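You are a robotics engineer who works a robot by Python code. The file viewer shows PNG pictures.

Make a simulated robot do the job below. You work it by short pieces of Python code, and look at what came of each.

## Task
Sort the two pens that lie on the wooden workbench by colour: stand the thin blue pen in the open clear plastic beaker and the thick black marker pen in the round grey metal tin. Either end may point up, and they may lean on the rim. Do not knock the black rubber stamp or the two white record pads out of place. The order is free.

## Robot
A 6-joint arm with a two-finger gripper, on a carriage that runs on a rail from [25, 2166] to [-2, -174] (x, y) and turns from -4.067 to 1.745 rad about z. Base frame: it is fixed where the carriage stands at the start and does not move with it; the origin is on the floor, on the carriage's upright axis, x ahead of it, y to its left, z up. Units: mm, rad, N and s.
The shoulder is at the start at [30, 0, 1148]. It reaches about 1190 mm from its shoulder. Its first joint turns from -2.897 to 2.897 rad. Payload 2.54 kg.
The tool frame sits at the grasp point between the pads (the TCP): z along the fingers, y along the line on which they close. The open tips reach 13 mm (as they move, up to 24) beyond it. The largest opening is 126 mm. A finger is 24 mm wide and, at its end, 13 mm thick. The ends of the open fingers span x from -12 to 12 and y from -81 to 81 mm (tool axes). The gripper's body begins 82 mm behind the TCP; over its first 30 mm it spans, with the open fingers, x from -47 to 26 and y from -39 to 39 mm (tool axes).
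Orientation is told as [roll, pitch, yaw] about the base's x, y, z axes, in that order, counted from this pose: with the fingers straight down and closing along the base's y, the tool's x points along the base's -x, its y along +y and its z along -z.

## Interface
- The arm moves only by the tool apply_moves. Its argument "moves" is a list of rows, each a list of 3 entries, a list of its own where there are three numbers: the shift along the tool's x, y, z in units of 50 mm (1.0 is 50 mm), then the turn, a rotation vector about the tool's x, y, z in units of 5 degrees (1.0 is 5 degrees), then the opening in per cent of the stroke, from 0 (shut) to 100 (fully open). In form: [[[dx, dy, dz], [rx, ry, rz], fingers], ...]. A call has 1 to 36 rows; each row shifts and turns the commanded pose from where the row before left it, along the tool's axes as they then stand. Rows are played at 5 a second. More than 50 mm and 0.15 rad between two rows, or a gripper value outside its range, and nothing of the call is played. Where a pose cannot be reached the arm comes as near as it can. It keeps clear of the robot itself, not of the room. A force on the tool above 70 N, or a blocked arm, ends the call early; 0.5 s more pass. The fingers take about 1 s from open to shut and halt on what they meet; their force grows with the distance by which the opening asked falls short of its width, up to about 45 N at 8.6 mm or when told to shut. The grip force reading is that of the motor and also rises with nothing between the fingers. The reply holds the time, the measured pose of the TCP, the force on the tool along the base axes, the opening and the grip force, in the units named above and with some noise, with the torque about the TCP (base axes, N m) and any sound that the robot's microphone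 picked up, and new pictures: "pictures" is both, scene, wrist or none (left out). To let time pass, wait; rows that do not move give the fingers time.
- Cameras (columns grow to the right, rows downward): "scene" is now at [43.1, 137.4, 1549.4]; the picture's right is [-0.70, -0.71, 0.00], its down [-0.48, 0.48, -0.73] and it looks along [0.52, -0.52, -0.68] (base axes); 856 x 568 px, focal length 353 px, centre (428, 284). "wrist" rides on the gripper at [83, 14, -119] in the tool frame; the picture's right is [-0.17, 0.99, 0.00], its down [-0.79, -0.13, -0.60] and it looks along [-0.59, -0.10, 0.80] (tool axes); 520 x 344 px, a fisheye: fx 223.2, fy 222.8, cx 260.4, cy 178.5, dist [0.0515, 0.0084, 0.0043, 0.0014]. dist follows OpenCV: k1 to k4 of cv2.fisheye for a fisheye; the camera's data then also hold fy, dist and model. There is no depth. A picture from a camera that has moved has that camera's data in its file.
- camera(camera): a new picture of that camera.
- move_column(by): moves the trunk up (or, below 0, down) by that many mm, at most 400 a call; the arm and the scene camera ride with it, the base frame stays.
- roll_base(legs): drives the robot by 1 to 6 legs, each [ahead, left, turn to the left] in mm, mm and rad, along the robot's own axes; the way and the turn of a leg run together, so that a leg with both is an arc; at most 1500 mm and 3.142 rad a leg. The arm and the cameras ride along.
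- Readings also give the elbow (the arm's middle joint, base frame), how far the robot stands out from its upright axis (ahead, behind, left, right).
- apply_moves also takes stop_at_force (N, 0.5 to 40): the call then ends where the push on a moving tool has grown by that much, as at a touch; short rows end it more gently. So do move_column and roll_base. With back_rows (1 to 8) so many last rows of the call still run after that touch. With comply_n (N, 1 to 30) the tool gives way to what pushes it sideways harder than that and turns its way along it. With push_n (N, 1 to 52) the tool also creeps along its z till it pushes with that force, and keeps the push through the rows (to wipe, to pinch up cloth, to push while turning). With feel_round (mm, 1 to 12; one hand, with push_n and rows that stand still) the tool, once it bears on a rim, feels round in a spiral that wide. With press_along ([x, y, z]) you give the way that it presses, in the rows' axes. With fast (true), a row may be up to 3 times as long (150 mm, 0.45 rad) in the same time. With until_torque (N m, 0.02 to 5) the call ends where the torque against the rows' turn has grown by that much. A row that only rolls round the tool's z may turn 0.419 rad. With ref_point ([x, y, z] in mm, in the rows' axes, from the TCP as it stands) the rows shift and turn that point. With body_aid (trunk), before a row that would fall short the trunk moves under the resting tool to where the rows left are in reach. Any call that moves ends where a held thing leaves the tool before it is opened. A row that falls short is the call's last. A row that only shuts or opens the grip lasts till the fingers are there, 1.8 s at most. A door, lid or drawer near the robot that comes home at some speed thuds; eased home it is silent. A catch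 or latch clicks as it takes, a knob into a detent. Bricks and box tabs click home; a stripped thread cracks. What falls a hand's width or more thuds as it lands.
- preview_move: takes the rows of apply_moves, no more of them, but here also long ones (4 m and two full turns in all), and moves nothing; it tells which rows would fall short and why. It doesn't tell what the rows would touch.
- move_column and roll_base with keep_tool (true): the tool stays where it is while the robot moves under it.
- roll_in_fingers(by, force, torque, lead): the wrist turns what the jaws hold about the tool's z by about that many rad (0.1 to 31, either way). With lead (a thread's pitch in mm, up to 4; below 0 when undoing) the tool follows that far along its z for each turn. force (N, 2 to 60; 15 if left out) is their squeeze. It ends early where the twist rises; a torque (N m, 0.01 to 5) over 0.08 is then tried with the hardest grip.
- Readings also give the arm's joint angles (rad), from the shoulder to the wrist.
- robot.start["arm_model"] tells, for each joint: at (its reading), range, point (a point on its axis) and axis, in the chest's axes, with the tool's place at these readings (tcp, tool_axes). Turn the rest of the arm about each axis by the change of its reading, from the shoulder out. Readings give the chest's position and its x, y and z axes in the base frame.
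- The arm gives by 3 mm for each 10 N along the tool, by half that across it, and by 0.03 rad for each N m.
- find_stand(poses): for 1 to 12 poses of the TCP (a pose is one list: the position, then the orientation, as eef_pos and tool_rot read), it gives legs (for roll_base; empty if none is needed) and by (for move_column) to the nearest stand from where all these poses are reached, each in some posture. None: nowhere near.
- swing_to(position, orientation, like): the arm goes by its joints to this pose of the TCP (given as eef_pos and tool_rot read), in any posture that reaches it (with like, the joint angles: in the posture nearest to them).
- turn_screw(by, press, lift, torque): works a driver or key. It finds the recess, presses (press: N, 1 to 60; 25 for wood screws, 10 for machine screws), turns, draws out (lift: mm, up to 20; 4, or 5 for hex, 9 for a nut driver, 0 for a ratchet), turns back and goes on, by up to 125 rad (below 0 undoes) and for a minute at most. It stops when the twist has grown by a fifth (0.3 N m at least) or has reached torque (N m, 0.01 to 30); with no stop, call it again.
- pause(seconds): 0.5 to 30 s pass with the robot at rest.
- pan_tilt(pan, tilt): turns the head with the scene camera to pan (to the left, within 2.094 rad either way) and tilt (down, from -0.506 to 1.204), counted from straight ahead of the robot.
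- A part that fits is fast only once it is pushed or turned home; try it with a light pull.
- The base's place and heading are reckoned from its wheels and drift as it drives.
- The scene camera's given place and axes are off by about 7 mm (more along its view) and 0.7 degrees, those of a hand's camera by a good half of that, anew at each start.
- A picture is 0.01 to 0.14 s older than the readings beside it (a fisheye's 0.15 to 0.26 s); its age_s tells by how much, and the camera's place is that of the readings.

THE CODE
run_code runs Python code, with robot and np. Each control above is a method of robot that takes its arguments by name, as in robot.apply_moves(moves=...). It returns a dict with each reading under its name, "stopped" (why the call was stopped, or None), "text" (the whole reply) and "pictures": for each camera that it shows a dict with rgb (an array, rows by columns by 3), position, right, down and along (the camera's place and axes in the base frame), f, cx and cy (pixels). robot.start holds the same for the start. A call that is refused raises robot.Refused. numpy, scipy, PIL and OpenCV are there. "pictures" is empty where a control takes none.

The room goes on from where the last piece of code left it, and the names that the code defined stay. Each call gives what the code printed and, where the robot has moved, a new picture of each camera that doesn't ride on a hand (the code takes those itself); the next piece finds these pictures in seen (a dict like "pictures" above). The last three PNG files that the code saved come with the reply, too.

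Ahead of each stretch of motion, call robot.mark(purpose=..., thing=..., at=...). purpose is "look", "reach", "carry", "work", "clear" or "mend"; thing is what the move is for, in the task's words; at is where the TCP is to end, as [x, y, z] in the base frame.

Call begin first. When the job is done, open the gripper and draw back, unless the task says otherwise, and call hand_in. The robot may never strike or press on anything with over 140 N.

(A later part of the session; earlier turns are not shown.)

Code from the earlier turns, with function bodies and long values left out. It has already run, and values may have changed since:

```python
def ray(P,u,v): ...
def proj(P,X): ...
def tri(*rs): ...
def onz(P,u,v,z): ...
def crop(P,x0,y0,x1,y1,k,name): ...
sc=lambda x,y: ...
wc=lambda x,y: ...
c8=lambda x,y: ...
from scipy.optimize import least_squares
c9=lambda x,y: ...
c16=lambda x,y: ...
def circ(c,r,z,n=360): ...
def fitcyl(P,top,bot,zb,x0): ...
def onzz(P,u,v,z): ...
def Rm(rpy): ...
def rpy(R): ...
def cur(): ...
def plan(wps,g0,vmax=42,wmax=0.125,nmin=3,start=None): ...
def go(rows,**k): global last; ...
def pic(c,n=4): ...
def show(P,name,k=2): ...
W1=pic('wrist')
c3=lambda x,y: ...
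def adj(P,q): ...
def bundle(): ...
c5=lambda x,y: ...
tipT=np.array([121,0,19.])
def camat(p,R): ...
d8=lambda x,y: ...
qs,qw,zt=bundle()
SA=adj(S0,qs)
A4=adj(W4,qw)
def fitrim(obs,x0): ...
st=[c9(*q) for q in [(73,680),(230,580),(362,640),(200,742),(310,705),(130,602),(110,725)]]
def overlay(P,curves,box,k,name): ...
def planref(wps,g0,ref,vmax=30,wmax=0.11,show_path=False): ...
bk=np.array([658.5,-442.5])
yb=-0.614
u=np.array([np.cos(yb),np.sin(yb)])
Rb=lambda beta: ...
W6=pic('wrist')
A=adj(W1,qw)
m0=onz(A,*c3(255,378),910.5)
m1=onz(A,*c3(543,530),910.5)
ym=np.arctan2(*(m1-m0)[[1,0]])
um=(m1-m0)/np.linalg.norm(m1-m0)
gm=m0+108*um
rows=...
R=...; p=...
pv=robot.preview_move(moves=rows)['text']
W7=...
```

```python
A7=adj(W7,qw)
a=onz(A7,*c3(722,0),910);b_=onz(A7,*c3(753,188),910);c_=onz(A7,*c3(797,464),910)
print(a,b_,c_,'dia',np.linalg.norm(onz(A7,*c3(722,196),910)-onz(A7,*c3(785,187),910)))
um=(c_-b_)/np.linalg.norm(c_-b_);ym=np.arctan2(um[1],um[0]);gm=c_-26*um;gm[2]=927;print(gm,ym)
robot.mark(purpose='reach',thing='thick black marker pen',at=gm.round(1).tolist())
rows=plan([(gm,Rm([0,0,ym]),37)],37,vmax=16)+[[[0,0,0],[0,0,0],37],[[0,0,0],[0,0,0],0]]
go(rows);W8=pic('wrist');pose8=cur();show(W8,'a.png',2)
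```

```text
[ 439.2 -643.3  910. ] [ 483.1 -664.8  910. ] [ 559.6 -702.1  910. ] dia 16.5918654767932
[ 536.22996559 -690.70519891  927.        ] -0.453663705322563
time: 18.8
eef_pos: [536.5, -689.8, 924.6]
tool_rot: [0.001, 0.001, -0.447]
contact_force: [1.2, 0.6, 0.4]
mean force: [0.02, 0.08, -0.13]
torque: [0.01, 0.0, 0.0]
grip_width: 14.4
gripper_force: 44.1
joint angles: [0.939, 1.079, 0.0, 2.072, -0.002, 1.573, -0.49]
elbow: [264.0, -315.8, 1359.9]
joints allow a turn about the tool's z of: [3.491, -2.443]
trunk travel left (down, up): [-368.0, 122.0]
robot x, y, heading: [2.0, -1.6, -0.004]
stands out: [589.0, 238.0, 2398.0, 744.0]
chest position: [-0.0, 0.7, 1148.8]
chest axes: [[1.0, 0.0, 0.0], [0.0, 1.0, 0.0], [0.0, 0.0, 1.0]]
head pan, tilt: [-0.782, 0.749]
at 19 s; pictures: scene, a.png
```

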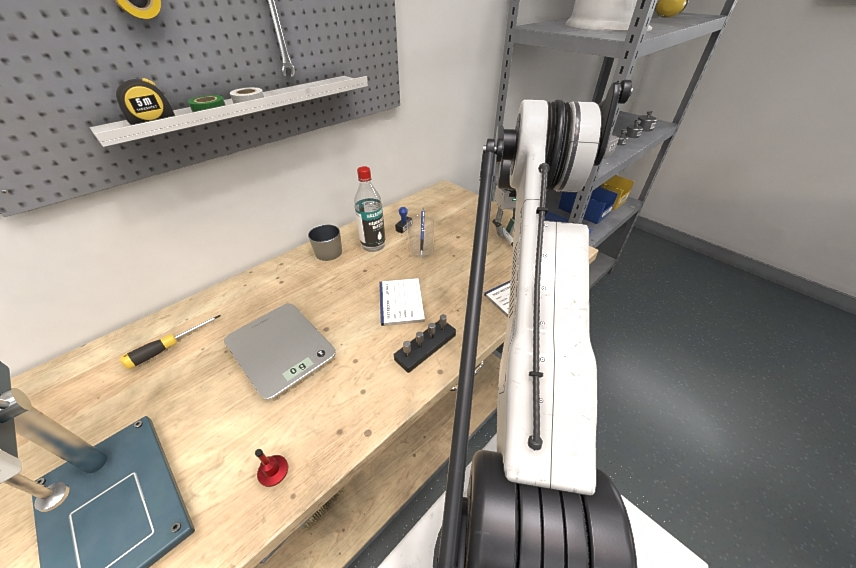

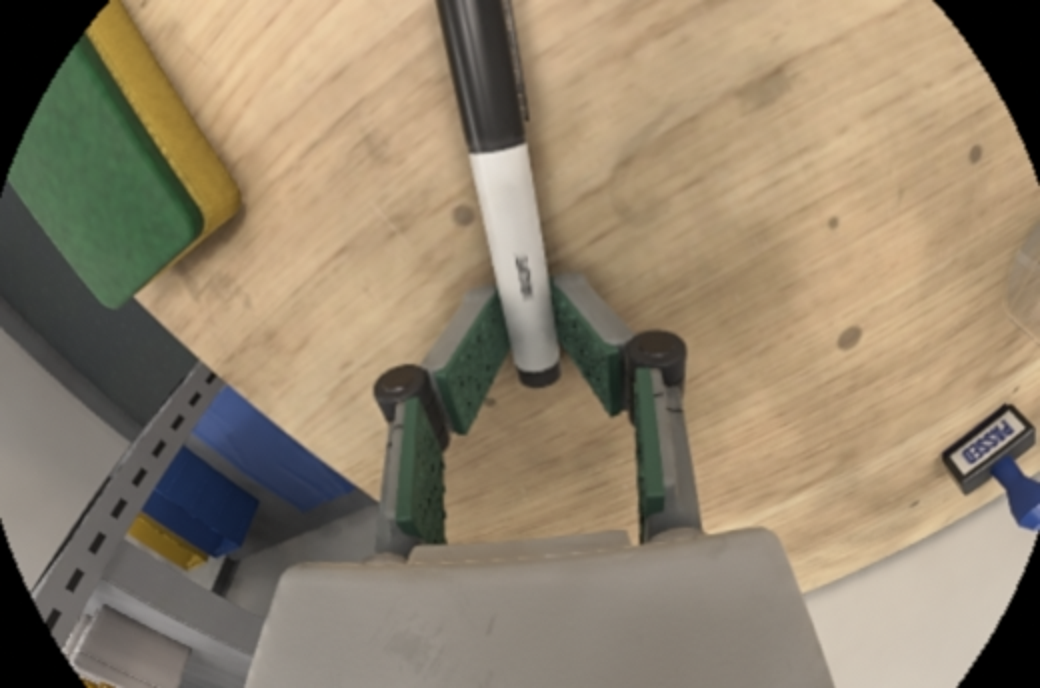

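```python
tipM=np.array([110,0,15.5]);tn=np.array([849.3,-240.6]);yt=np.arctan2(tn[1]-.7,tn[0]-30);ut=np.array([np.cos(yt),np.sin(yt)])
rows=plan([([537,-672,990],Rm([0,-.05,-.44]),0),([560,-460,1065],Rm([0,-.25,-.38]),0),([660,-262,1075],Rm([0,-.45,-.31]),0),([*(tn-8*ut),1075],Rm([0,-.6,yt]),0)],0,vmax=40)
bt=np.array([779,-355])
for p,R in plan.path:
    t=p+R@tipM;print(p.round(),t.round(),round(np.linalg.norm(p[:2]-bk)),round(np.linalg.norm(p[:2]-bt)))
pv=robot.preview_move(moves=rows)['text'];print(pv)
if 'every row' in pv:
    robot.mark(purpose='carry',thing='thick black marker pen',at=[874,-248,1008])
    go(rows);W9=pic('wrist',6);pose9=cur();show(W9,'a.png',3);S9=pic('scene',6);crop(S9,280,160,400,280,8,'b.png')
```

```text
[ 537. -688.  939.] [ 437. -641.  923.] 274 412
[ 537. -682.  967.] [ 438. -635.  949.] 268 407
[ 537. -668.  995.] [ 439. -622.  973.] 256 395
[ 539. -643. 1015.] [ 440. -598.  989.] 234 375
[ 542. -608. 1031.] [ 444. -564. 1002.] 203 347
[ 546. -567. 1045.] [ 448. -524. 1012.] 168 315
[ 551. -523. 1056.] [ 454. -482. 1019.] 135 284
[ 556. -481. 1063.] [ 461. -442. 1022.] 109 256
[ 563. -444. 1066.] [ 468. -406. 1023.] 95 233
[ 574. -403. 1069.] [ 480. -367. 1022.] 93 210
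[ 590. -360. 1071.] [ 497. -326. 1020.] 108 189
[ 608. -319. 1073.] [ 517. -287. 1019.] 133 174
[ 630. -286. 1074.] [ 540. -256. 1017.] 159 164
[ 653. -265. 1075.] [ 565. -237. 1014.] 177 155
[ 679. -256. 1075.] [ 593. -229. 1011.] 188 140
[ 712. -249. 1075.] [ 628. -223. 1008.] 201 125
[ 751. -243. 1075.] [ 669. -218. 1005.] 220 115
[ 795. -240. 1075.] [ 714. -216. 1003.] 244 116
[ 826. -238. 1075.] [ 746. -215. 1001.] 264 126
[ 842. -238. 1075.] [ 763. -215. 1000.] 274 132
every row is in reach
time: 23.4
eef_pos: [842.3, -239.8, 1073.5]
tool_rot: [-0.005, -0.595, -0.29]
contact_force: [-0.5, 0.1, -0.5]
torque: [-0.07, 0.07, -0.05]
grip_width: 15.2
gripper_force: 44.5
joint angles: [0.284, 0.66, 0.0, 2.169, -0.009, 0.974, 0.009]
elbow: [291.0, -75.1, 1498.3]
joints allow a turn about the tool's z of: [2.967, -2.967]
trunk travel left (down, up): [-368.0, 122.0]
robot x, y, heading: [2.0, -1.6, -0.004]
stands out: [871.0, 238.0, 2398.0, 405.0]
chest position: [-0.1, 0.7, 1148.8]
chest axes: [[1.0, -0.0001, 0.0001], [0.0001, 1.0, 0.0], [-0.0001, 0.0, 1.0]]
head pan, tilt: [-0.782, 0.749]
at 23 s; pictures: scene, a.png, b.png
```

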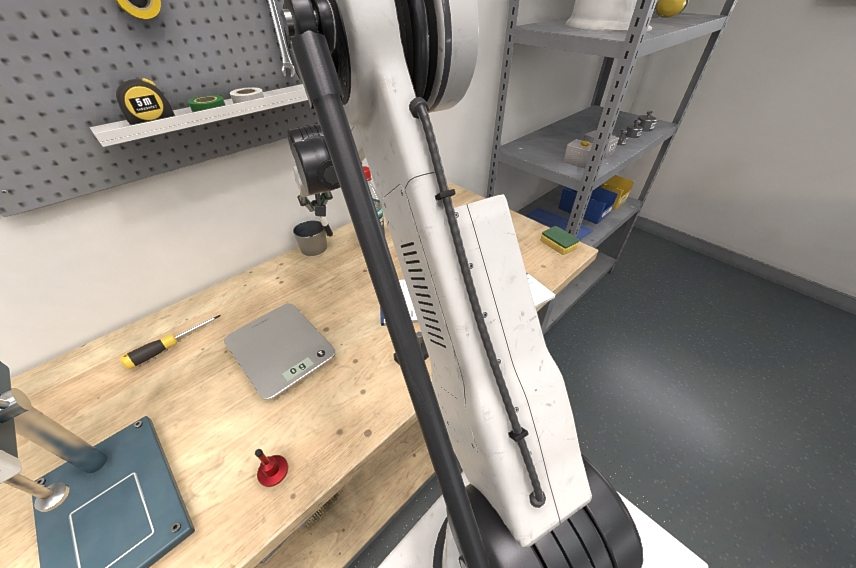

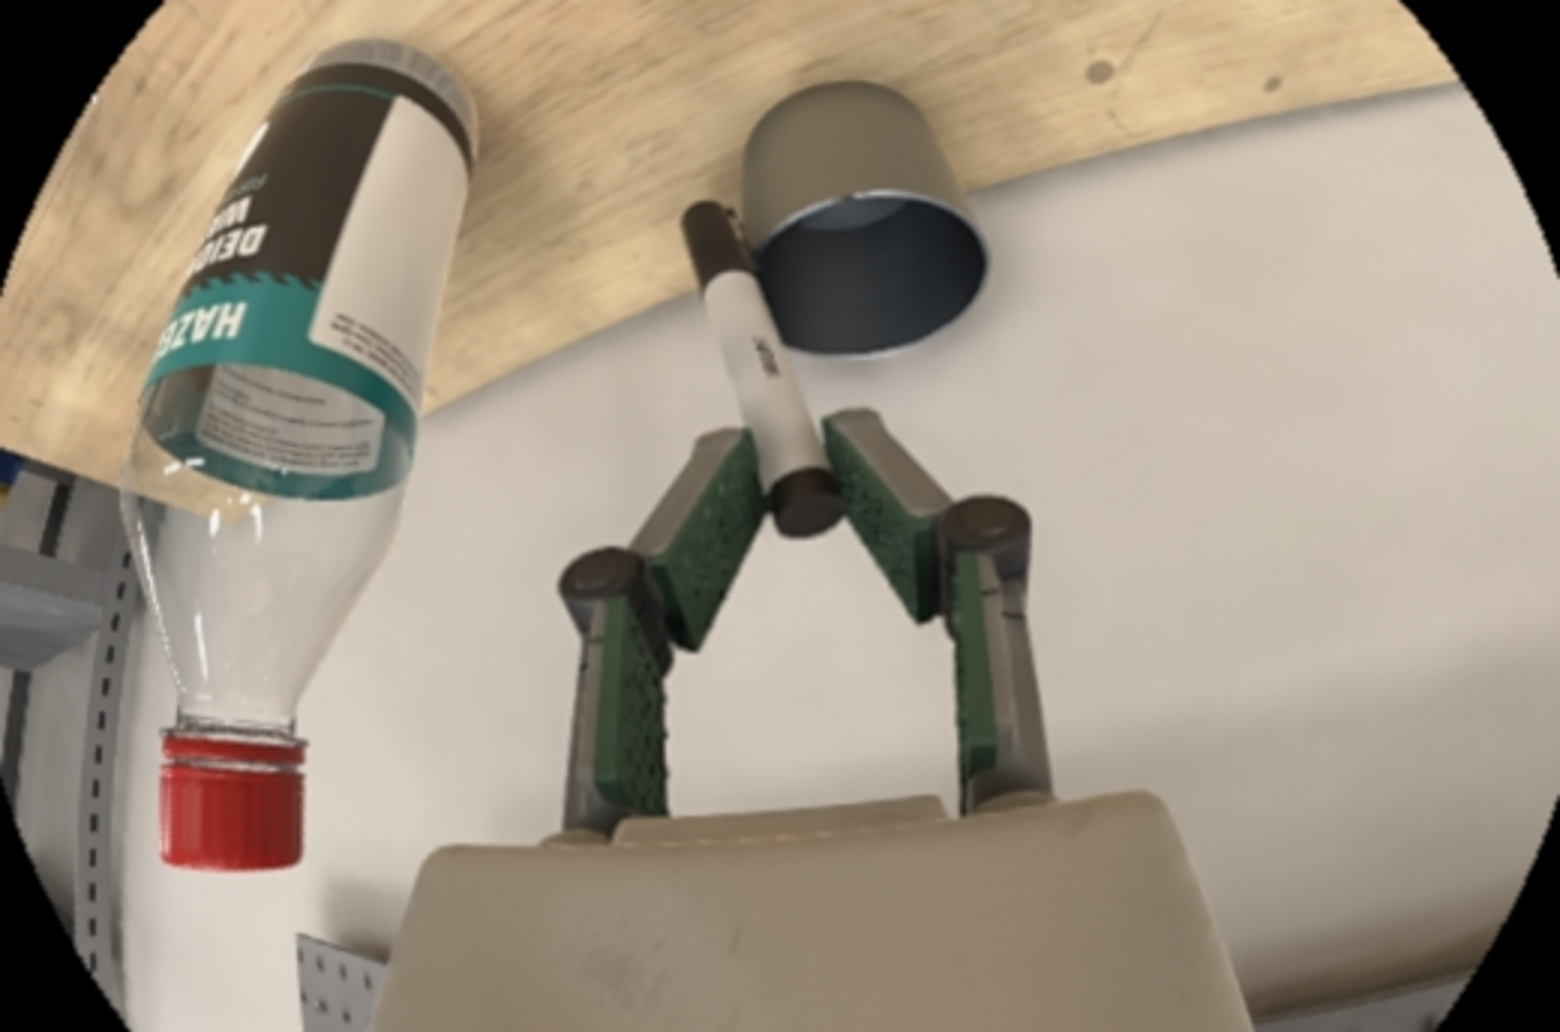

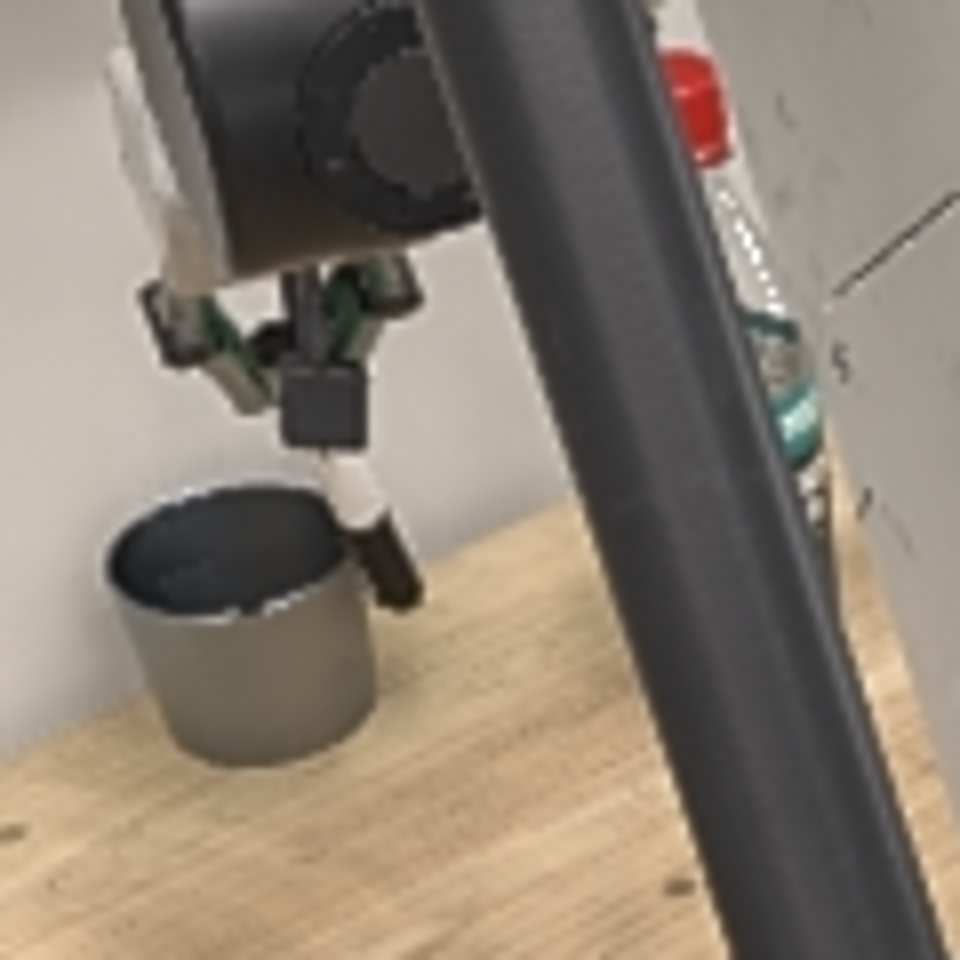

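```python
e8=lambda x,y:(280+(x+.5)/8-.5,160+(y+.5)/8-.5)
A9=adj(W9,qw);SA9=adj(S9,qs)
st9=[e8(*q) for q in [(106,568),(140,518),(200,490),(260,483),(320,492),(330,575),(280,604),(210,617),(140,606)]]
wt9=[c3(*q) for q in [(765,238),(810,206),(870,191),(930,200),(975,228),(990,265),(965,315),(915,347),(850,359),(795,350)]]
T9=fitrim([(SA9,st9),(A9,wt9)],[880,-220,43,971]);print('tin',T9,'moved',T9[0][:2]-tn,np.linalg.norm(T9[0][:2]-tn))
def fitz(P,q,z):
    f=lambda p:[np.linalg.norm(onzz(P,*k,z)[:2]-p[:2])-p[2] for k in q]
    return least_squares(f,[860,-230,43]).x.round(1)
print(fitz(SA,st,971),fitz(SA9,st9,971),fitz(A9,wt9,971))
p,R=cur()
for n,a,b in [('cap end',(403,598),(703,212)),('cap/white',(368,522),(730,283))]:
    X=tri(ray(SA9,*e8(*a)),ray(A9,*c3(*b)));print(n,X,R.T@(X[0]-p))
for n,b in [('cap end',(703,212)),('cap/white',(730,283)),('rear',(808,513))]:
    o,d=ray(A9,*c3(*b));print(n,(R.T@(o-p)).round(1),(R.T@d).round(3))
crop(W9,205,15,345,195,6,'a.png')
```

```text
tin (array([ 907.4, -226.2,   45. ,  965.9]), array([ 0.1, -1.5, -1.5, -2.5, -1.8, -1.8, -0.5, -0.3, -0. ,  1.3,  1.7,
        1.2, -0.5, -0.9, -0.2,  0.6,  2.5,  2.6,  1.6])) moved [58.1 14.4] 59.857915099007606
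[ 849.6 -240.9   44.8] [ 899.5 -221.9   43.4] [ 901.6 -226.3   44.7]
cap end (array([ 863.4, -267.4,  945.6]), [1.7, 1.7]) [ 48.40879911 -19.80530247 121.77733025]
cap/white (array([ 867.4, -261.6,  979.2]), [0.9, 0.9]) [ 27.7749353  -13.23679725  95.13716502]
cap end [  82.6   12.7 -118.7] [-0.14 -0.14  0.98]
cap/white [  82.6   12.7 -118.7] [-0.246 -0.121  0.962]
rear [  82.6   12.7 -118.7] [-0.57  -0.059  0.82 ]
at 23 s; pictures: a.png
```

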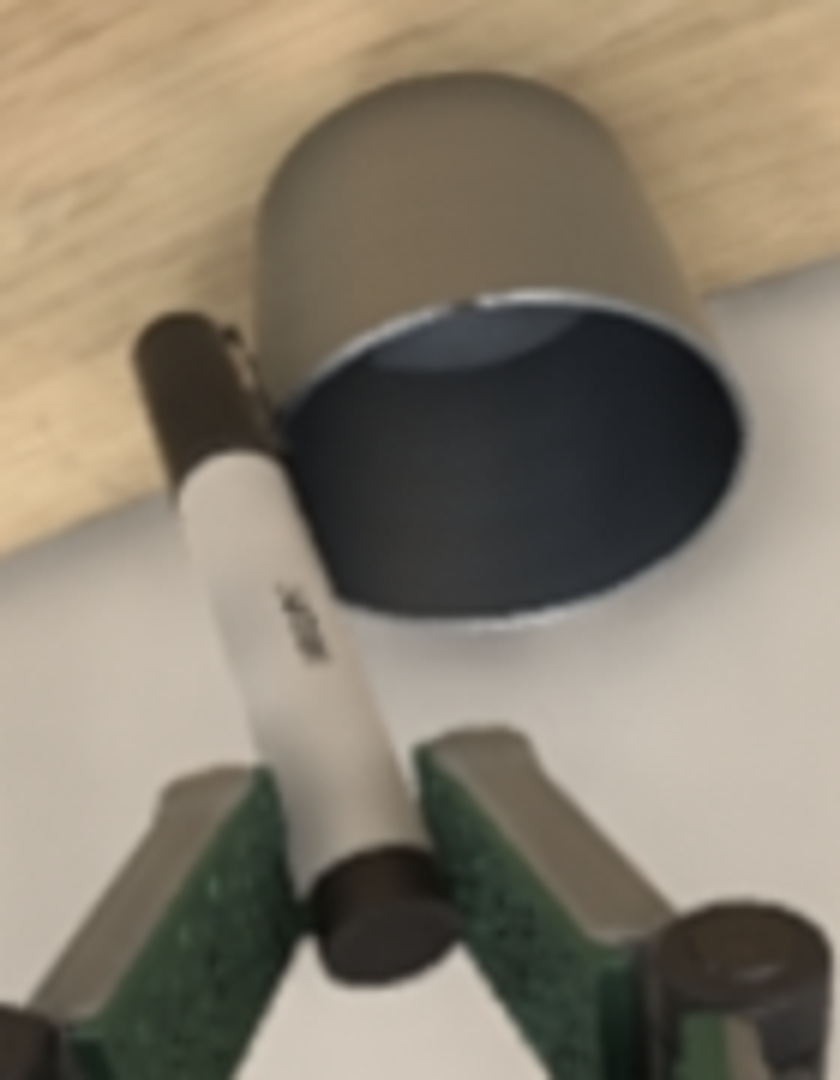

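```python
L=[robot.camera(camera='wrist') for i in range(12)]
print(L[0].keys())
if 'contact_force' in L[0]: print(np.mean([l['contact_force'] for l in L],0),np.mean([l['torque'] for l in L],0),L[-1]['time'])
A6=adj(W6,qw)
X=tri(ray(SA,399.5,105),ray(A6,*wc(581,422)),ray(A9,*c3(297,933)));print('board corner',X)
xb=X[0][0]
o,d=ray(SA,346,76);q=o+d*(xb+3-o[0])/d[0];print('shelf back',q,'front',onz(SA,368,87,q[2]),onz(SA,104,147,q[2]))
print('tin base edge',[onz(A9,*c3(*k),901) for k in [(850,81),(790,95),(910,100),(752,135)]])
print('bench back edge',[onz(A9,*c3(*k),901) for k in [(1100,152),(600,333),(1300,107)]])
print(np.abs(L[-1]['pictures']['wrist']['rgb'].astype(float)-W9['rgb'])[60:180,220:290].mean())
```

```text
dict_keys(['stopped', 'text', 'taken', 'pictures'])
board corner (array([ 918.9, -606.7, 1221.7]), [0.9, 0.8, 1.1])
shelf back [ 921.9        -433.39800767 1324.5391888 ] front [ 799.6 -410.2 1324.5] [ 805.7  110.8 1324.5]
tin base edge [array([ 866.8, -208.7,  901. ]), array([ 862.6, -231. ,  901. ]), array([ 884.7, -190.8,  901. ]), array([ 872.7, -251.8,  901. ])]
bench back edge [array([ 941.4, -119.1,  901. ]), array([ 944.1, -380.1,  901. ]), array([942.1, -22.6, 901. ])]
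3.6661111111111113
at 23 s; pictures: none, as the robot has not moved
```

```python
capT=np.array([48,-22,126.]);p,R=cur();c0=p+R@capT;print(c0)
Rt=lambda d:Rm([0,-np.radians(d),yt])
rows=planref([(c0+[-6,-6,18],Rt(36),0),(c0+[0,2,52],Rt(40),0)],0,capT,vmax=10,wmax=.04)
for p,R in plan.path: print(p.round(),(p+R@capT).round(),(p+R@[0,0,-236]).round())
robot.mark(purpose='mend',thing='thick black marker pen',at=plan.path[-1][0].round(1).tolist())
go(rows);W10=pic('wrist',6);crop(W10,205,0,345,195,6,'a.png');S10=pic('scene',6);crop(S10,280,160,400,280,8,'b.png')
```

```text
[ 865.35289272 -270.29510578  942.34126922]
[ 840. -241. 1076.] [ 864. -272.  945.] [ 713. -202. 1271.]
[ 836. -244. 1081.] [ 861. -274.  951.] [ 707. -205. 1275.]
[ 832. -245. 1089.] [ 859. -276.  959.] [ 700. -206. 1281.]
[ 830. -244. 1097.] [ 859. -276.  968.] [ 694. -205. 1286.]
[ 829. -243. 1105.] [ 860. -275.  976.] [ 690. -202. 1292.]
[ 828. -240. 1113.] [ 862. -272.  985.] [ 686. -198. 1297.]
[ 829. -237. 1119.] [ 864. -270.  991.] [ 684. -194. 1301.]
[ 829. -235. 1122.] [ 865. -268.  994.] [ 684. -192. 1303.]
time: 25.5
eef_pos: [828.6, -235.2, 1122.0]
tool_rot: [0.005, -0.704, -0.287]
contact_force: [-0.6, 0.5, -0.6]
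torque: [-0.02, 0.01, 0.03]
grip_width: 15.2
gripper_force: 44.9
joint angles: [0.288, 0.553, 0.0, 2.15, 0.009, 0.867, -0.007]
elbow: [257.3, -68.7, 1530.6]
joints allow a turn about the tool's z of: [2.967, -2.967]
trunk travel left (down, up): [-368.0, 122.0]
robot x, y, heading: [2.0, -1.6, -0.004]
stands out: [858.0, 238.0, 2398.0, 405.0]
chest position: [-0.0, 0.7, 1148.8]
chest axes: [[1.0, 0.0, 0.0], [0.0, 1.0, 0.0], [0.0, 0.0, 1.0]]
head pan, tilt: [-0.782, 0.749]
at 26 s; pictures: scene, a.png, b.png
```

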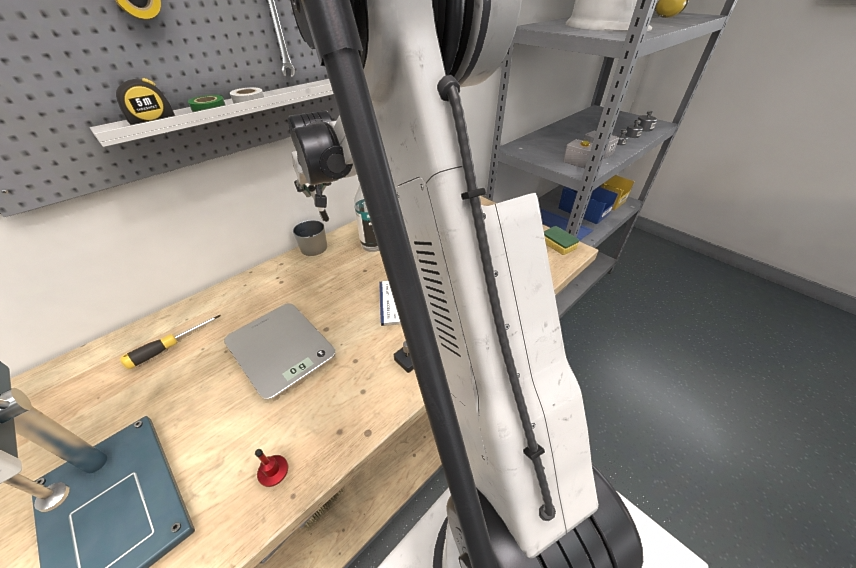

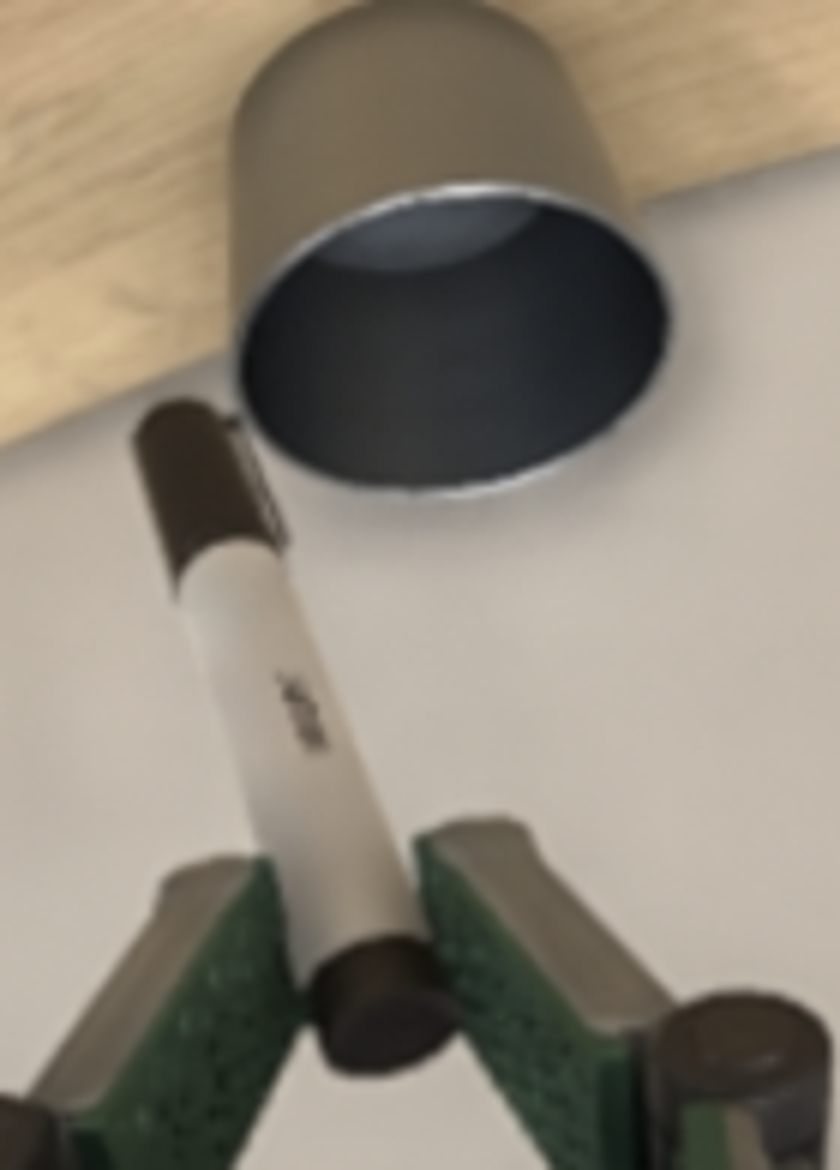

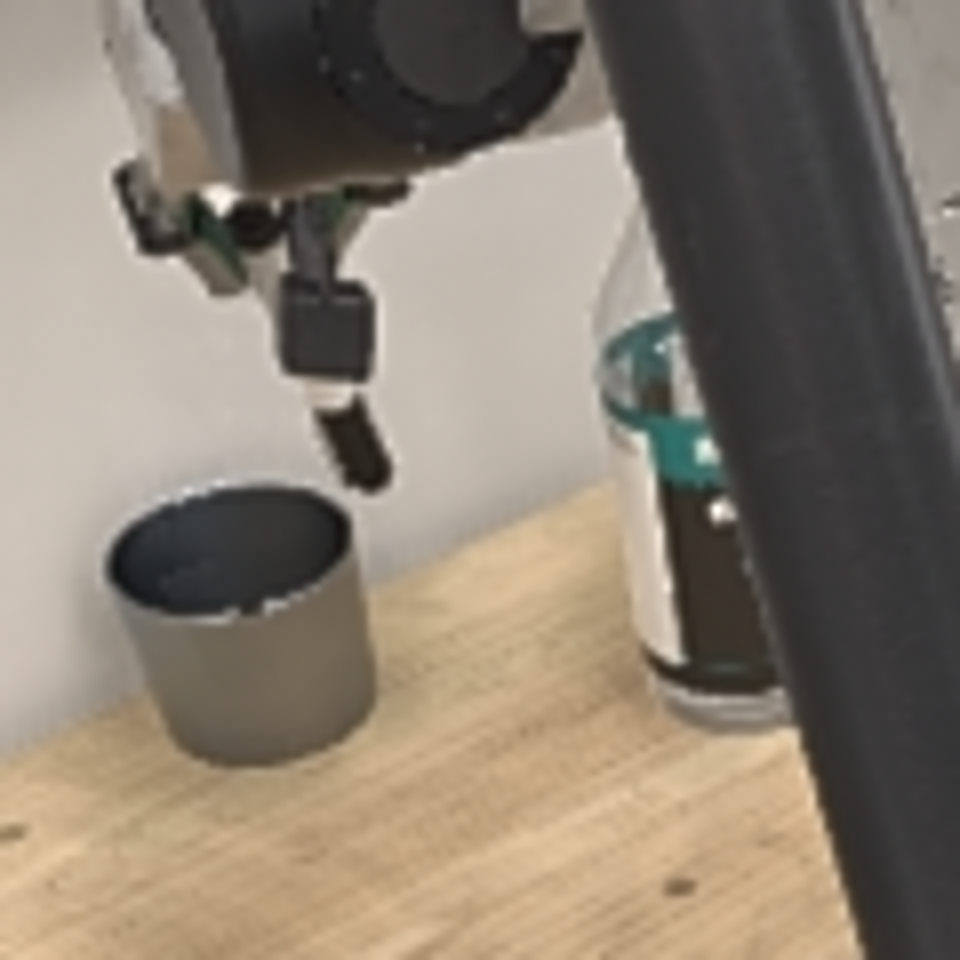

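```python
f6=lambda x,y:(205+(x+.5)/6-.5,(y+.5)/6-.5)
A10=adj(W10,qw);SA10=adj(S10,qs)
w=[f6(*q) for q in [(236,365),(280,270),(360,212),(470,190),(580,205),(650,255),(672,330),(620,425),(520,480),(420,494),(310,472)]]
s_=[e8(*q) for q in [(106,570),(140,518),(200,490),(260,483),(320,492),(353,530),(330,577),(280,606),(210,619),(140,608)]]
print(fitrim([(SA10,s_),(A10,w)],[900,-225,43,970])[0],fitz(A10,w,971),fitz(SA10,s_,971))
p,R=cur();X=tri(ray(SA10,*e8(370,480)),ray(A10,*f6(180,428)));print(X,p+R@capT)
t2=np.array([902,-226.])
rows=planref([([*(t2+[-6,-8]),990],Rt(39),0),([*(t2+[-4,-7]),960],Rt(35),0),([*(t2+[-10,-9]),916],Rt(31),0)],0,capT,vmax=12,wmax=.04)
for p,R in plan.path: print(p.round(),(p+R@capT).round(),(p+R@[0,0,-236]).round())
robot.mark(purpose='carry',thing='thick black marker pen',at=plan.path[-1][0].round(1).tolist())
go(rows);W11=pic('wrist',6);crop(W11,185,0,325,195,6,'a.png');S11=pic('scene',6);crop(S11,280,160,400,280,8,'b.png')
```

```text
[ 908.1 -225.9   44.8  964.8] [ 901.5 -225.1   43.9] [ 899.  -221.6   43.8]
(array([ 870.1, -268.8,  992.8]), [2.1, 2.1]) [ 865.74656514 -268.44483615  994.80364169]
[ 832. -231. 1122.] [ 869. -264.  995.] [ 686. -189. 1302.]
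[ 839. -223. 1122.] [ 876. -256.  995.] [ 693. -180. 1302.]
[ 849. -212. 1121.] [ 885. -246.  994.] [ 703. -170. 1302.]
[ 857. -205. 1120.] [ 892. -238.  992.] [ 712. -162. 1302.]
[ 861. -201. 1118.] [ 896. -234.  990.] [ 719. -159. 1302.]
[ 865. -201. 1114.] [ 897. -234.  985.] [ 725. -160. 1299.]
[ 869. -202. 1102.] [ 898. -233.  972.] [ 735. -162. 1292.]
[ 873. -203. 1090.] [ 898. -233.  959.] [ 743. -164. 1284.]
[ 875. -204. 1080.] [ 898. -233.  949.] [ 749. -166. 1276.]
[ 876. -205. 1070.] [ 896. -234.  938.] [ 754. -169. 1268.]
[ 876. -206. 1059.] [ 895. -234.  927.] [ 757. -171. 1260.]
[ 876. -207. 1052.] [ 893. -235.  920.] [ 758. -172. 1254.]
[ 875. -207. 1049.] [ 892. -235.  916.] [ 759. -173. 1251.]
time: 28.5
eef_pos: [875.7, -207.0, 1050.2]
tool_rot: [0.001, -0.545, -0.283]
contact_force: [-0.1, -0.3, -0.3]
torque: [0.04, 0.01, 0.0]
grip_width: 15.2
gripper_force: 44.9
joint angles: [0.234, 0.745, 0.0, 2.147, -0.03, 1.03, 0.058]
elbow: [324.8, -71.1, 1475.7]
joints allow a turn about the tool's z of: [2.793, -2.967]
trunk travel left (down, up): [-368.0, 122.0]
robot x, y, heading: [2.0, -1.6, -0.004]
stands out: [903.0, 238.0, 2398.0, 405.0]
chest position: [-0.0, 0.7, 1148.8]
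chest axes: [[1.0, 0.0, 0.0], [0.0, 1.0, 0.0], [0.0, 0.0, 1.0]]
head pan, tilt: [-0.782, 0.749]
at 28 s; pictures: scene, a.png, b.png
```

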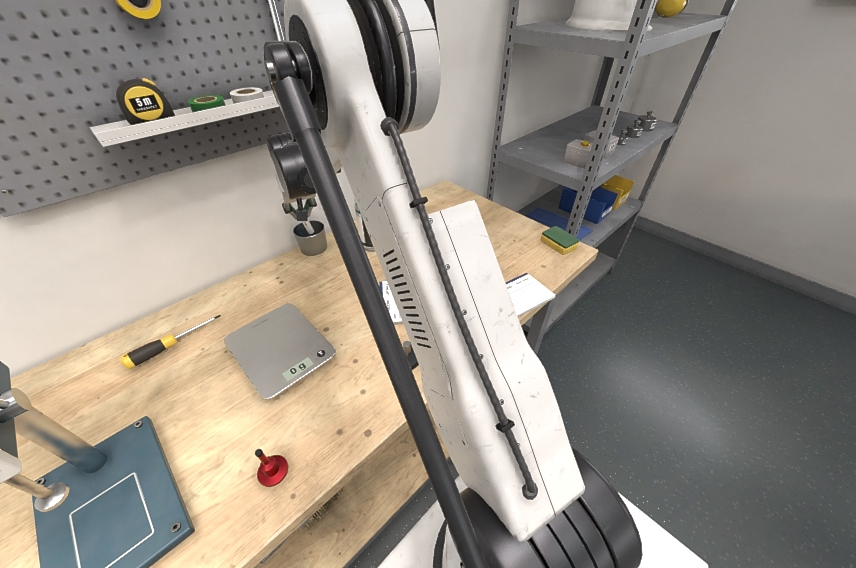

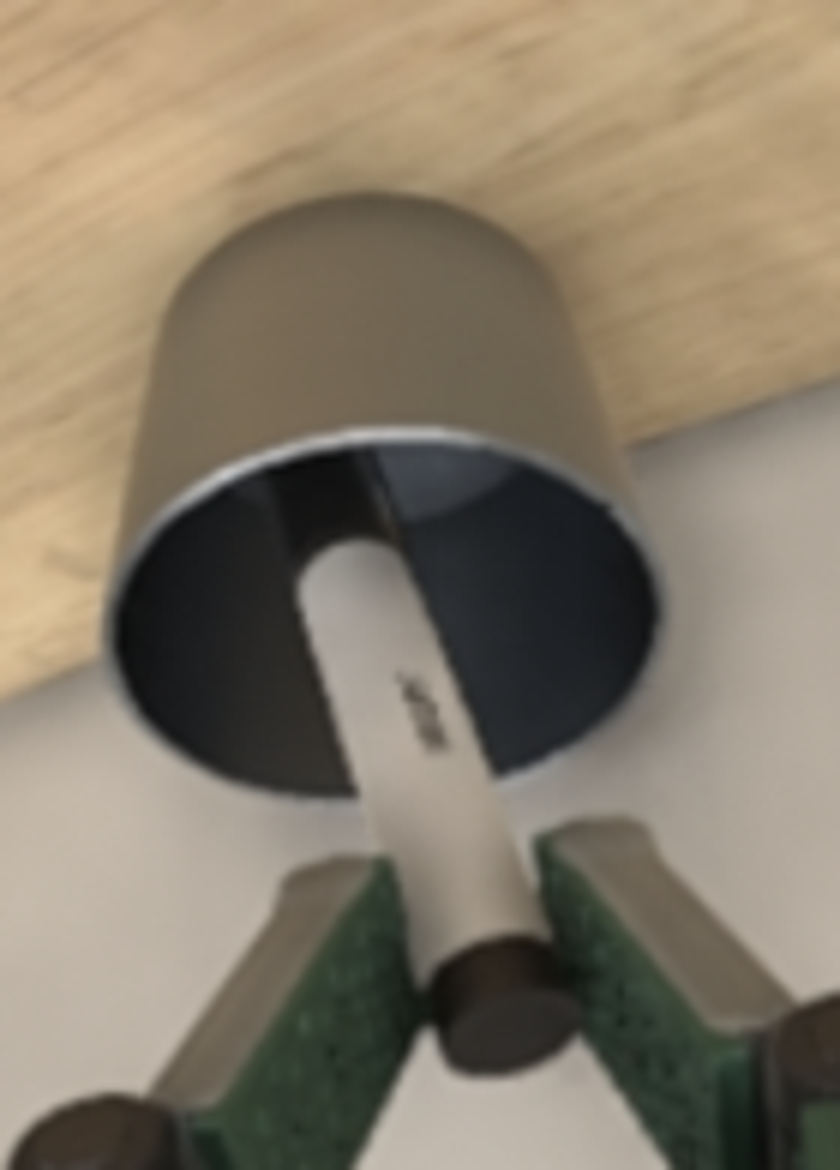

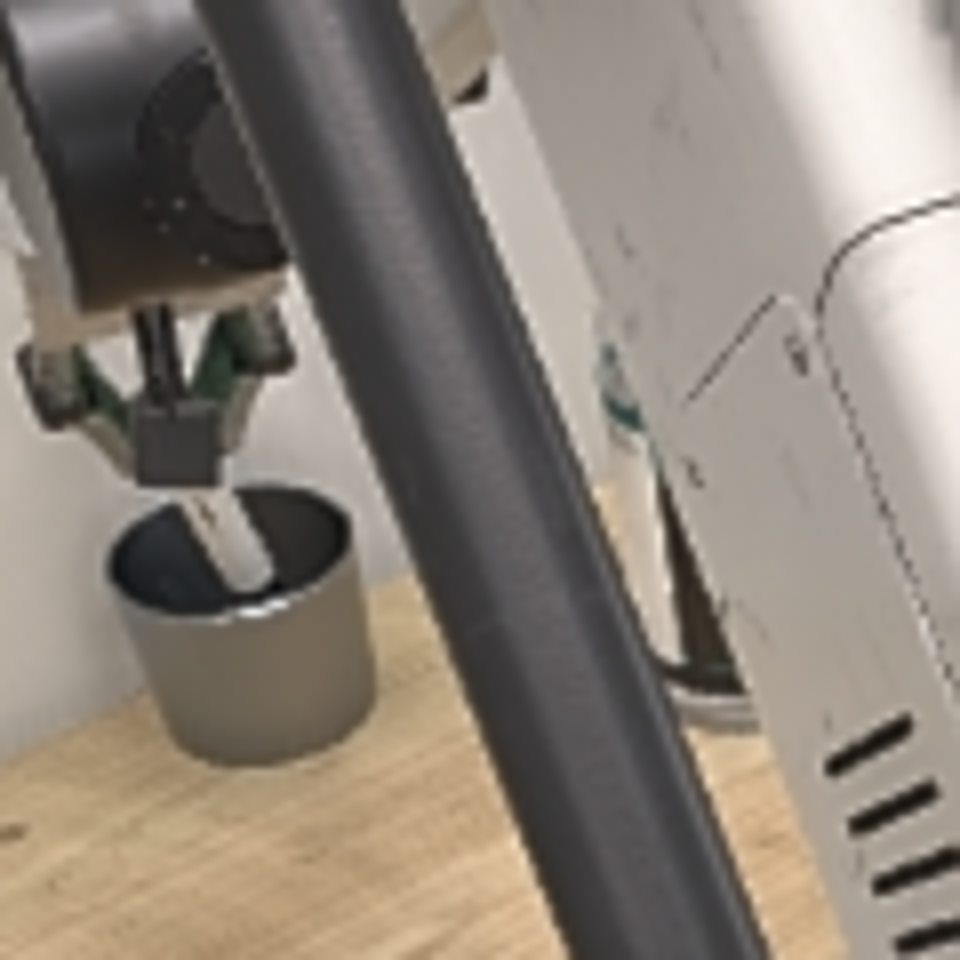

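```python
rows=planref([([874,-238,914],Rt(27),0),([824,-252,914],Rt(25),0)],0,capT,vmax=6,wmax=.02)
print([(p+R@[0,0,-236]).round().tolist() for p,R in plan.path][::3])
robot.mark(purpose='mend',thing='round grey metal tin',at=plan.path[-1][0].round(1).tolist())
go(rows,stop_at_force=6);W12=pic('wrist',6);crop(W12,185,0,325,195,6,'a.png');S12=pic('scene',6);SA12=adj(S12,qs)
overlay(SA12,[circ([849.6,-240.9],44.8,971,40)],(280,160,400,280),8,'b.png')
```

```text
[[759.0, -174.0, 1253.0], [765.0, -181.0, 1257.0], [757.0, -186.0, 1260.0], [746.0, -192.0, 1262.0], [731.0, -198.0, 1262.0]]
time: 32.0
eef_pos: [821.5, -228.3, 1048.6]
tool_rot: [-0.004, -0.435, -0.286]
contact_force: [-0.2, 0.1, -0.1]
torque: [-0.04, -0.04, -0.01]
grip_width: 15.2
gripper_force: 44.4
joint angles: [0.278, 0.684, 0.0, 2.169, -0.009, 1.138, 0.012]
elbow: [300.6, -77.6, 1495.1]
joints allow a turn about the tool's z of: [2.967, -2.967]
trunk travel left (down, up): [-368.0, 122.0]
robot x, y, heading: [2.0, -1.6, -0.004]
stands out: [846.0, 238.0, 2398.0, 405.0]
chest position: [-0.0, 0.7, 1148.8]
chest axes: [[1.0, 0.0, 0.0], [0.0, 1.0, 0.0], [0.0, 0.0, 1.0]]
head pan, tilt: [-0.782, 0.749]
at 32 s; pictures: scene, a.png, b.png
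```

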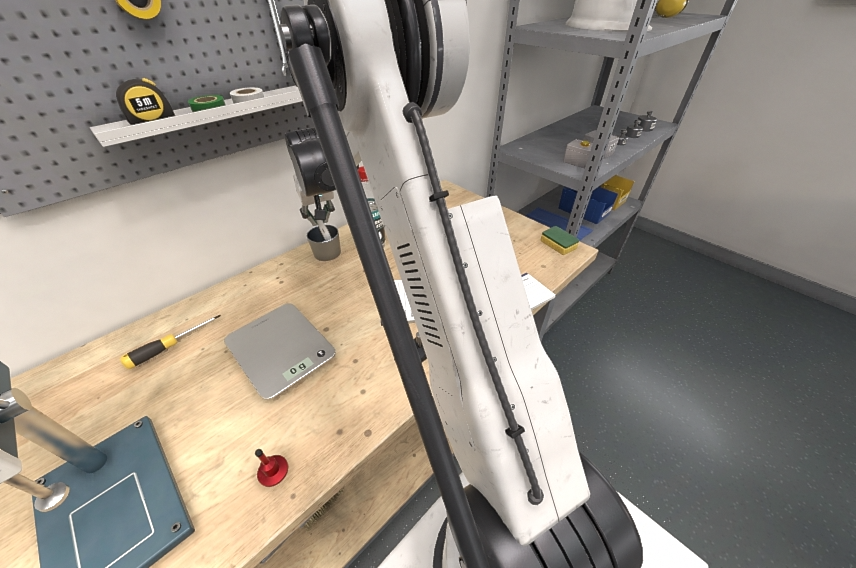

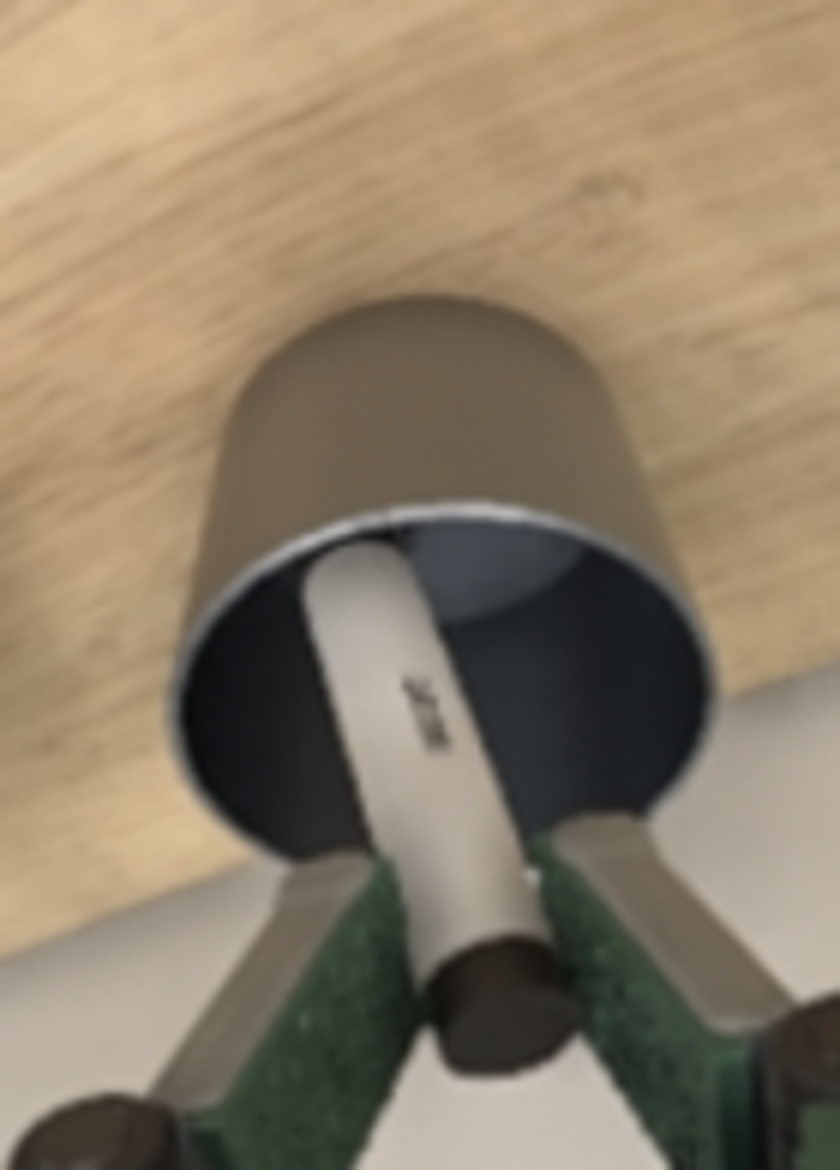

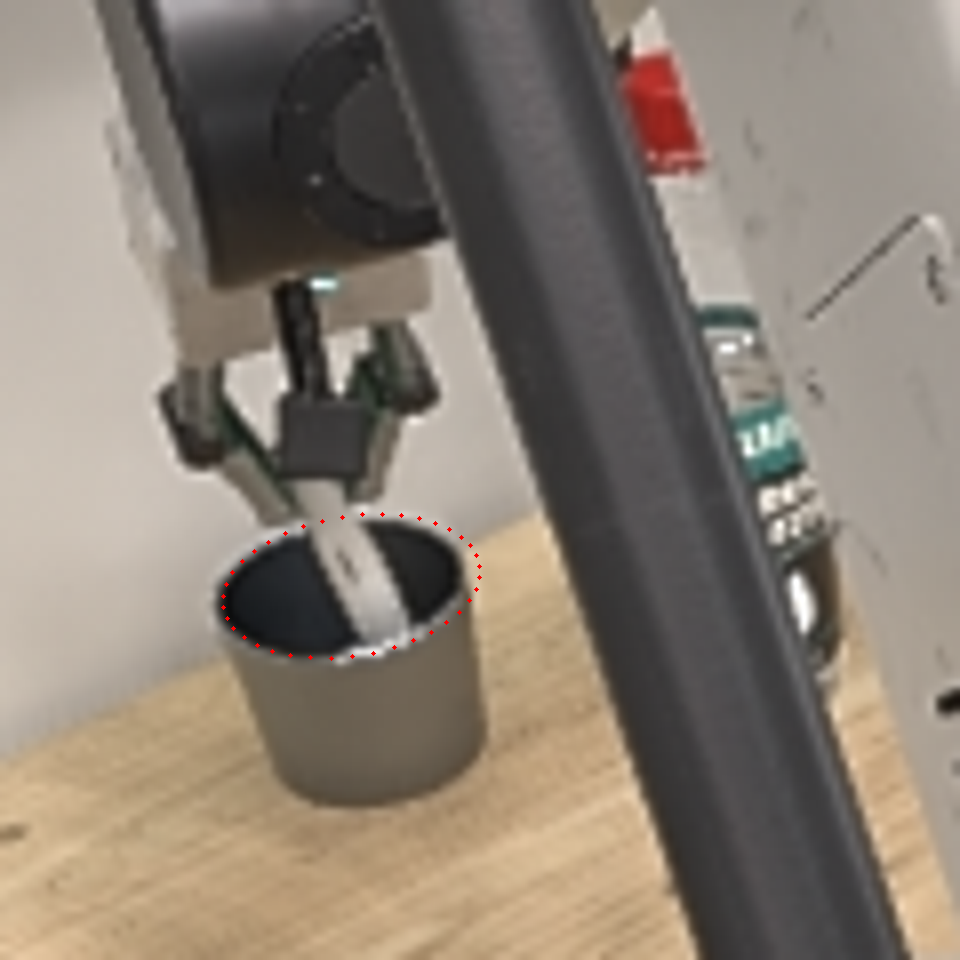

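```python
g6=lambda x,y:(185+(x+.5)/6-.5,(y+.5)/6-.5)
t3=fitz(adj(W12,qw),[g6(*q) for q in [(172,700),(215,605),(310,535),(440,508),(560,525),(660,590),(716,690),(680,785),(215,820)]],970);print(t3)
t3=t3[:2];v=(Rt(53)@[.345,-.195,.918])[:2];v/=np.linalg.norm(v)
rows=planref([([*(t3+17*v),910],Rt(53),0)],0,capT,vmax=8,wmax=.06)
for p,R in plan.path[::2]: print(p.round(),(p+R@capT).round(),(p+R@[0,0,-236]).round())
robot.mark(purpose='carry',thing='thick black marker pen',at=plan.path[-1][0].round(1).tolist())
go(rows);W13=pic('wrist',6);show(W13,'a.png',2);S13=pic('scene',6)
overlay(adj(S13,qs),[circ([849.6,-240.9],44.8,971,40)],(280,160,400,280),8,'b.png');p,R=cur();print(p+R@capT)
```

```text
[ 851.8 -241.5   44.1]
[ 821. -228. 1048.] [ 826. -253.  914.] [ 722. -198. 1260.]
[ 817. -224. 1046.] [ 833. -252.  913.] [ 700. -189. 1248.]
[ 812. -220. 1042.] [ 843. -252.  912.] [ 675. -179. 1229.]
[ 808. -216. 1036.] [ 852. -252.  911.] [ 652. -170. 1206.]
[ 804. -212. 1028.] [ 861. -252.  910.] [ 631. -161. 1180.]
[ 803. -210. 1024.] [ 865. -252.  910.] [ 622. -157. 1166.]
time: 34.6
eef_pos: [801.4, -211.1, 1023.3]
tool_rot: [0.006, -0.922, -0.294]
contact_force: [-1.3, -0.2, -0.4]
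torque: [-0.02, -0.01, -0.01]
grip_width: 15.2
gripper_force: 44.4
joint angles: [0.26, 0.656, 0.0, 2.524, -0.037, 0.649, 0.051]
elbow: [297.2, -69.9, 1503.4]
joints allow a turn about the tool's z of: [2.967, -2.967]
trunk travel left (down, up): [-368.0, 122.0]
robot x, y, heading: [2.0, -1.6, -0.004]
stands out: [833.0, 238.0, 2398.0, 405.0]
chest position: [-0.0, 0.7, 1148.8]
chest axes: [[1.0, 0.0, 0.0], [0.0, 1.0, 0.0], [0.0, 0.0, 1.0]]
head pan, tilt: [-0.782, 0.749]
[ 863.67483757 -252.15120006  908.84195712]
at 35 s; pictures: scene, a.png, b.png
```

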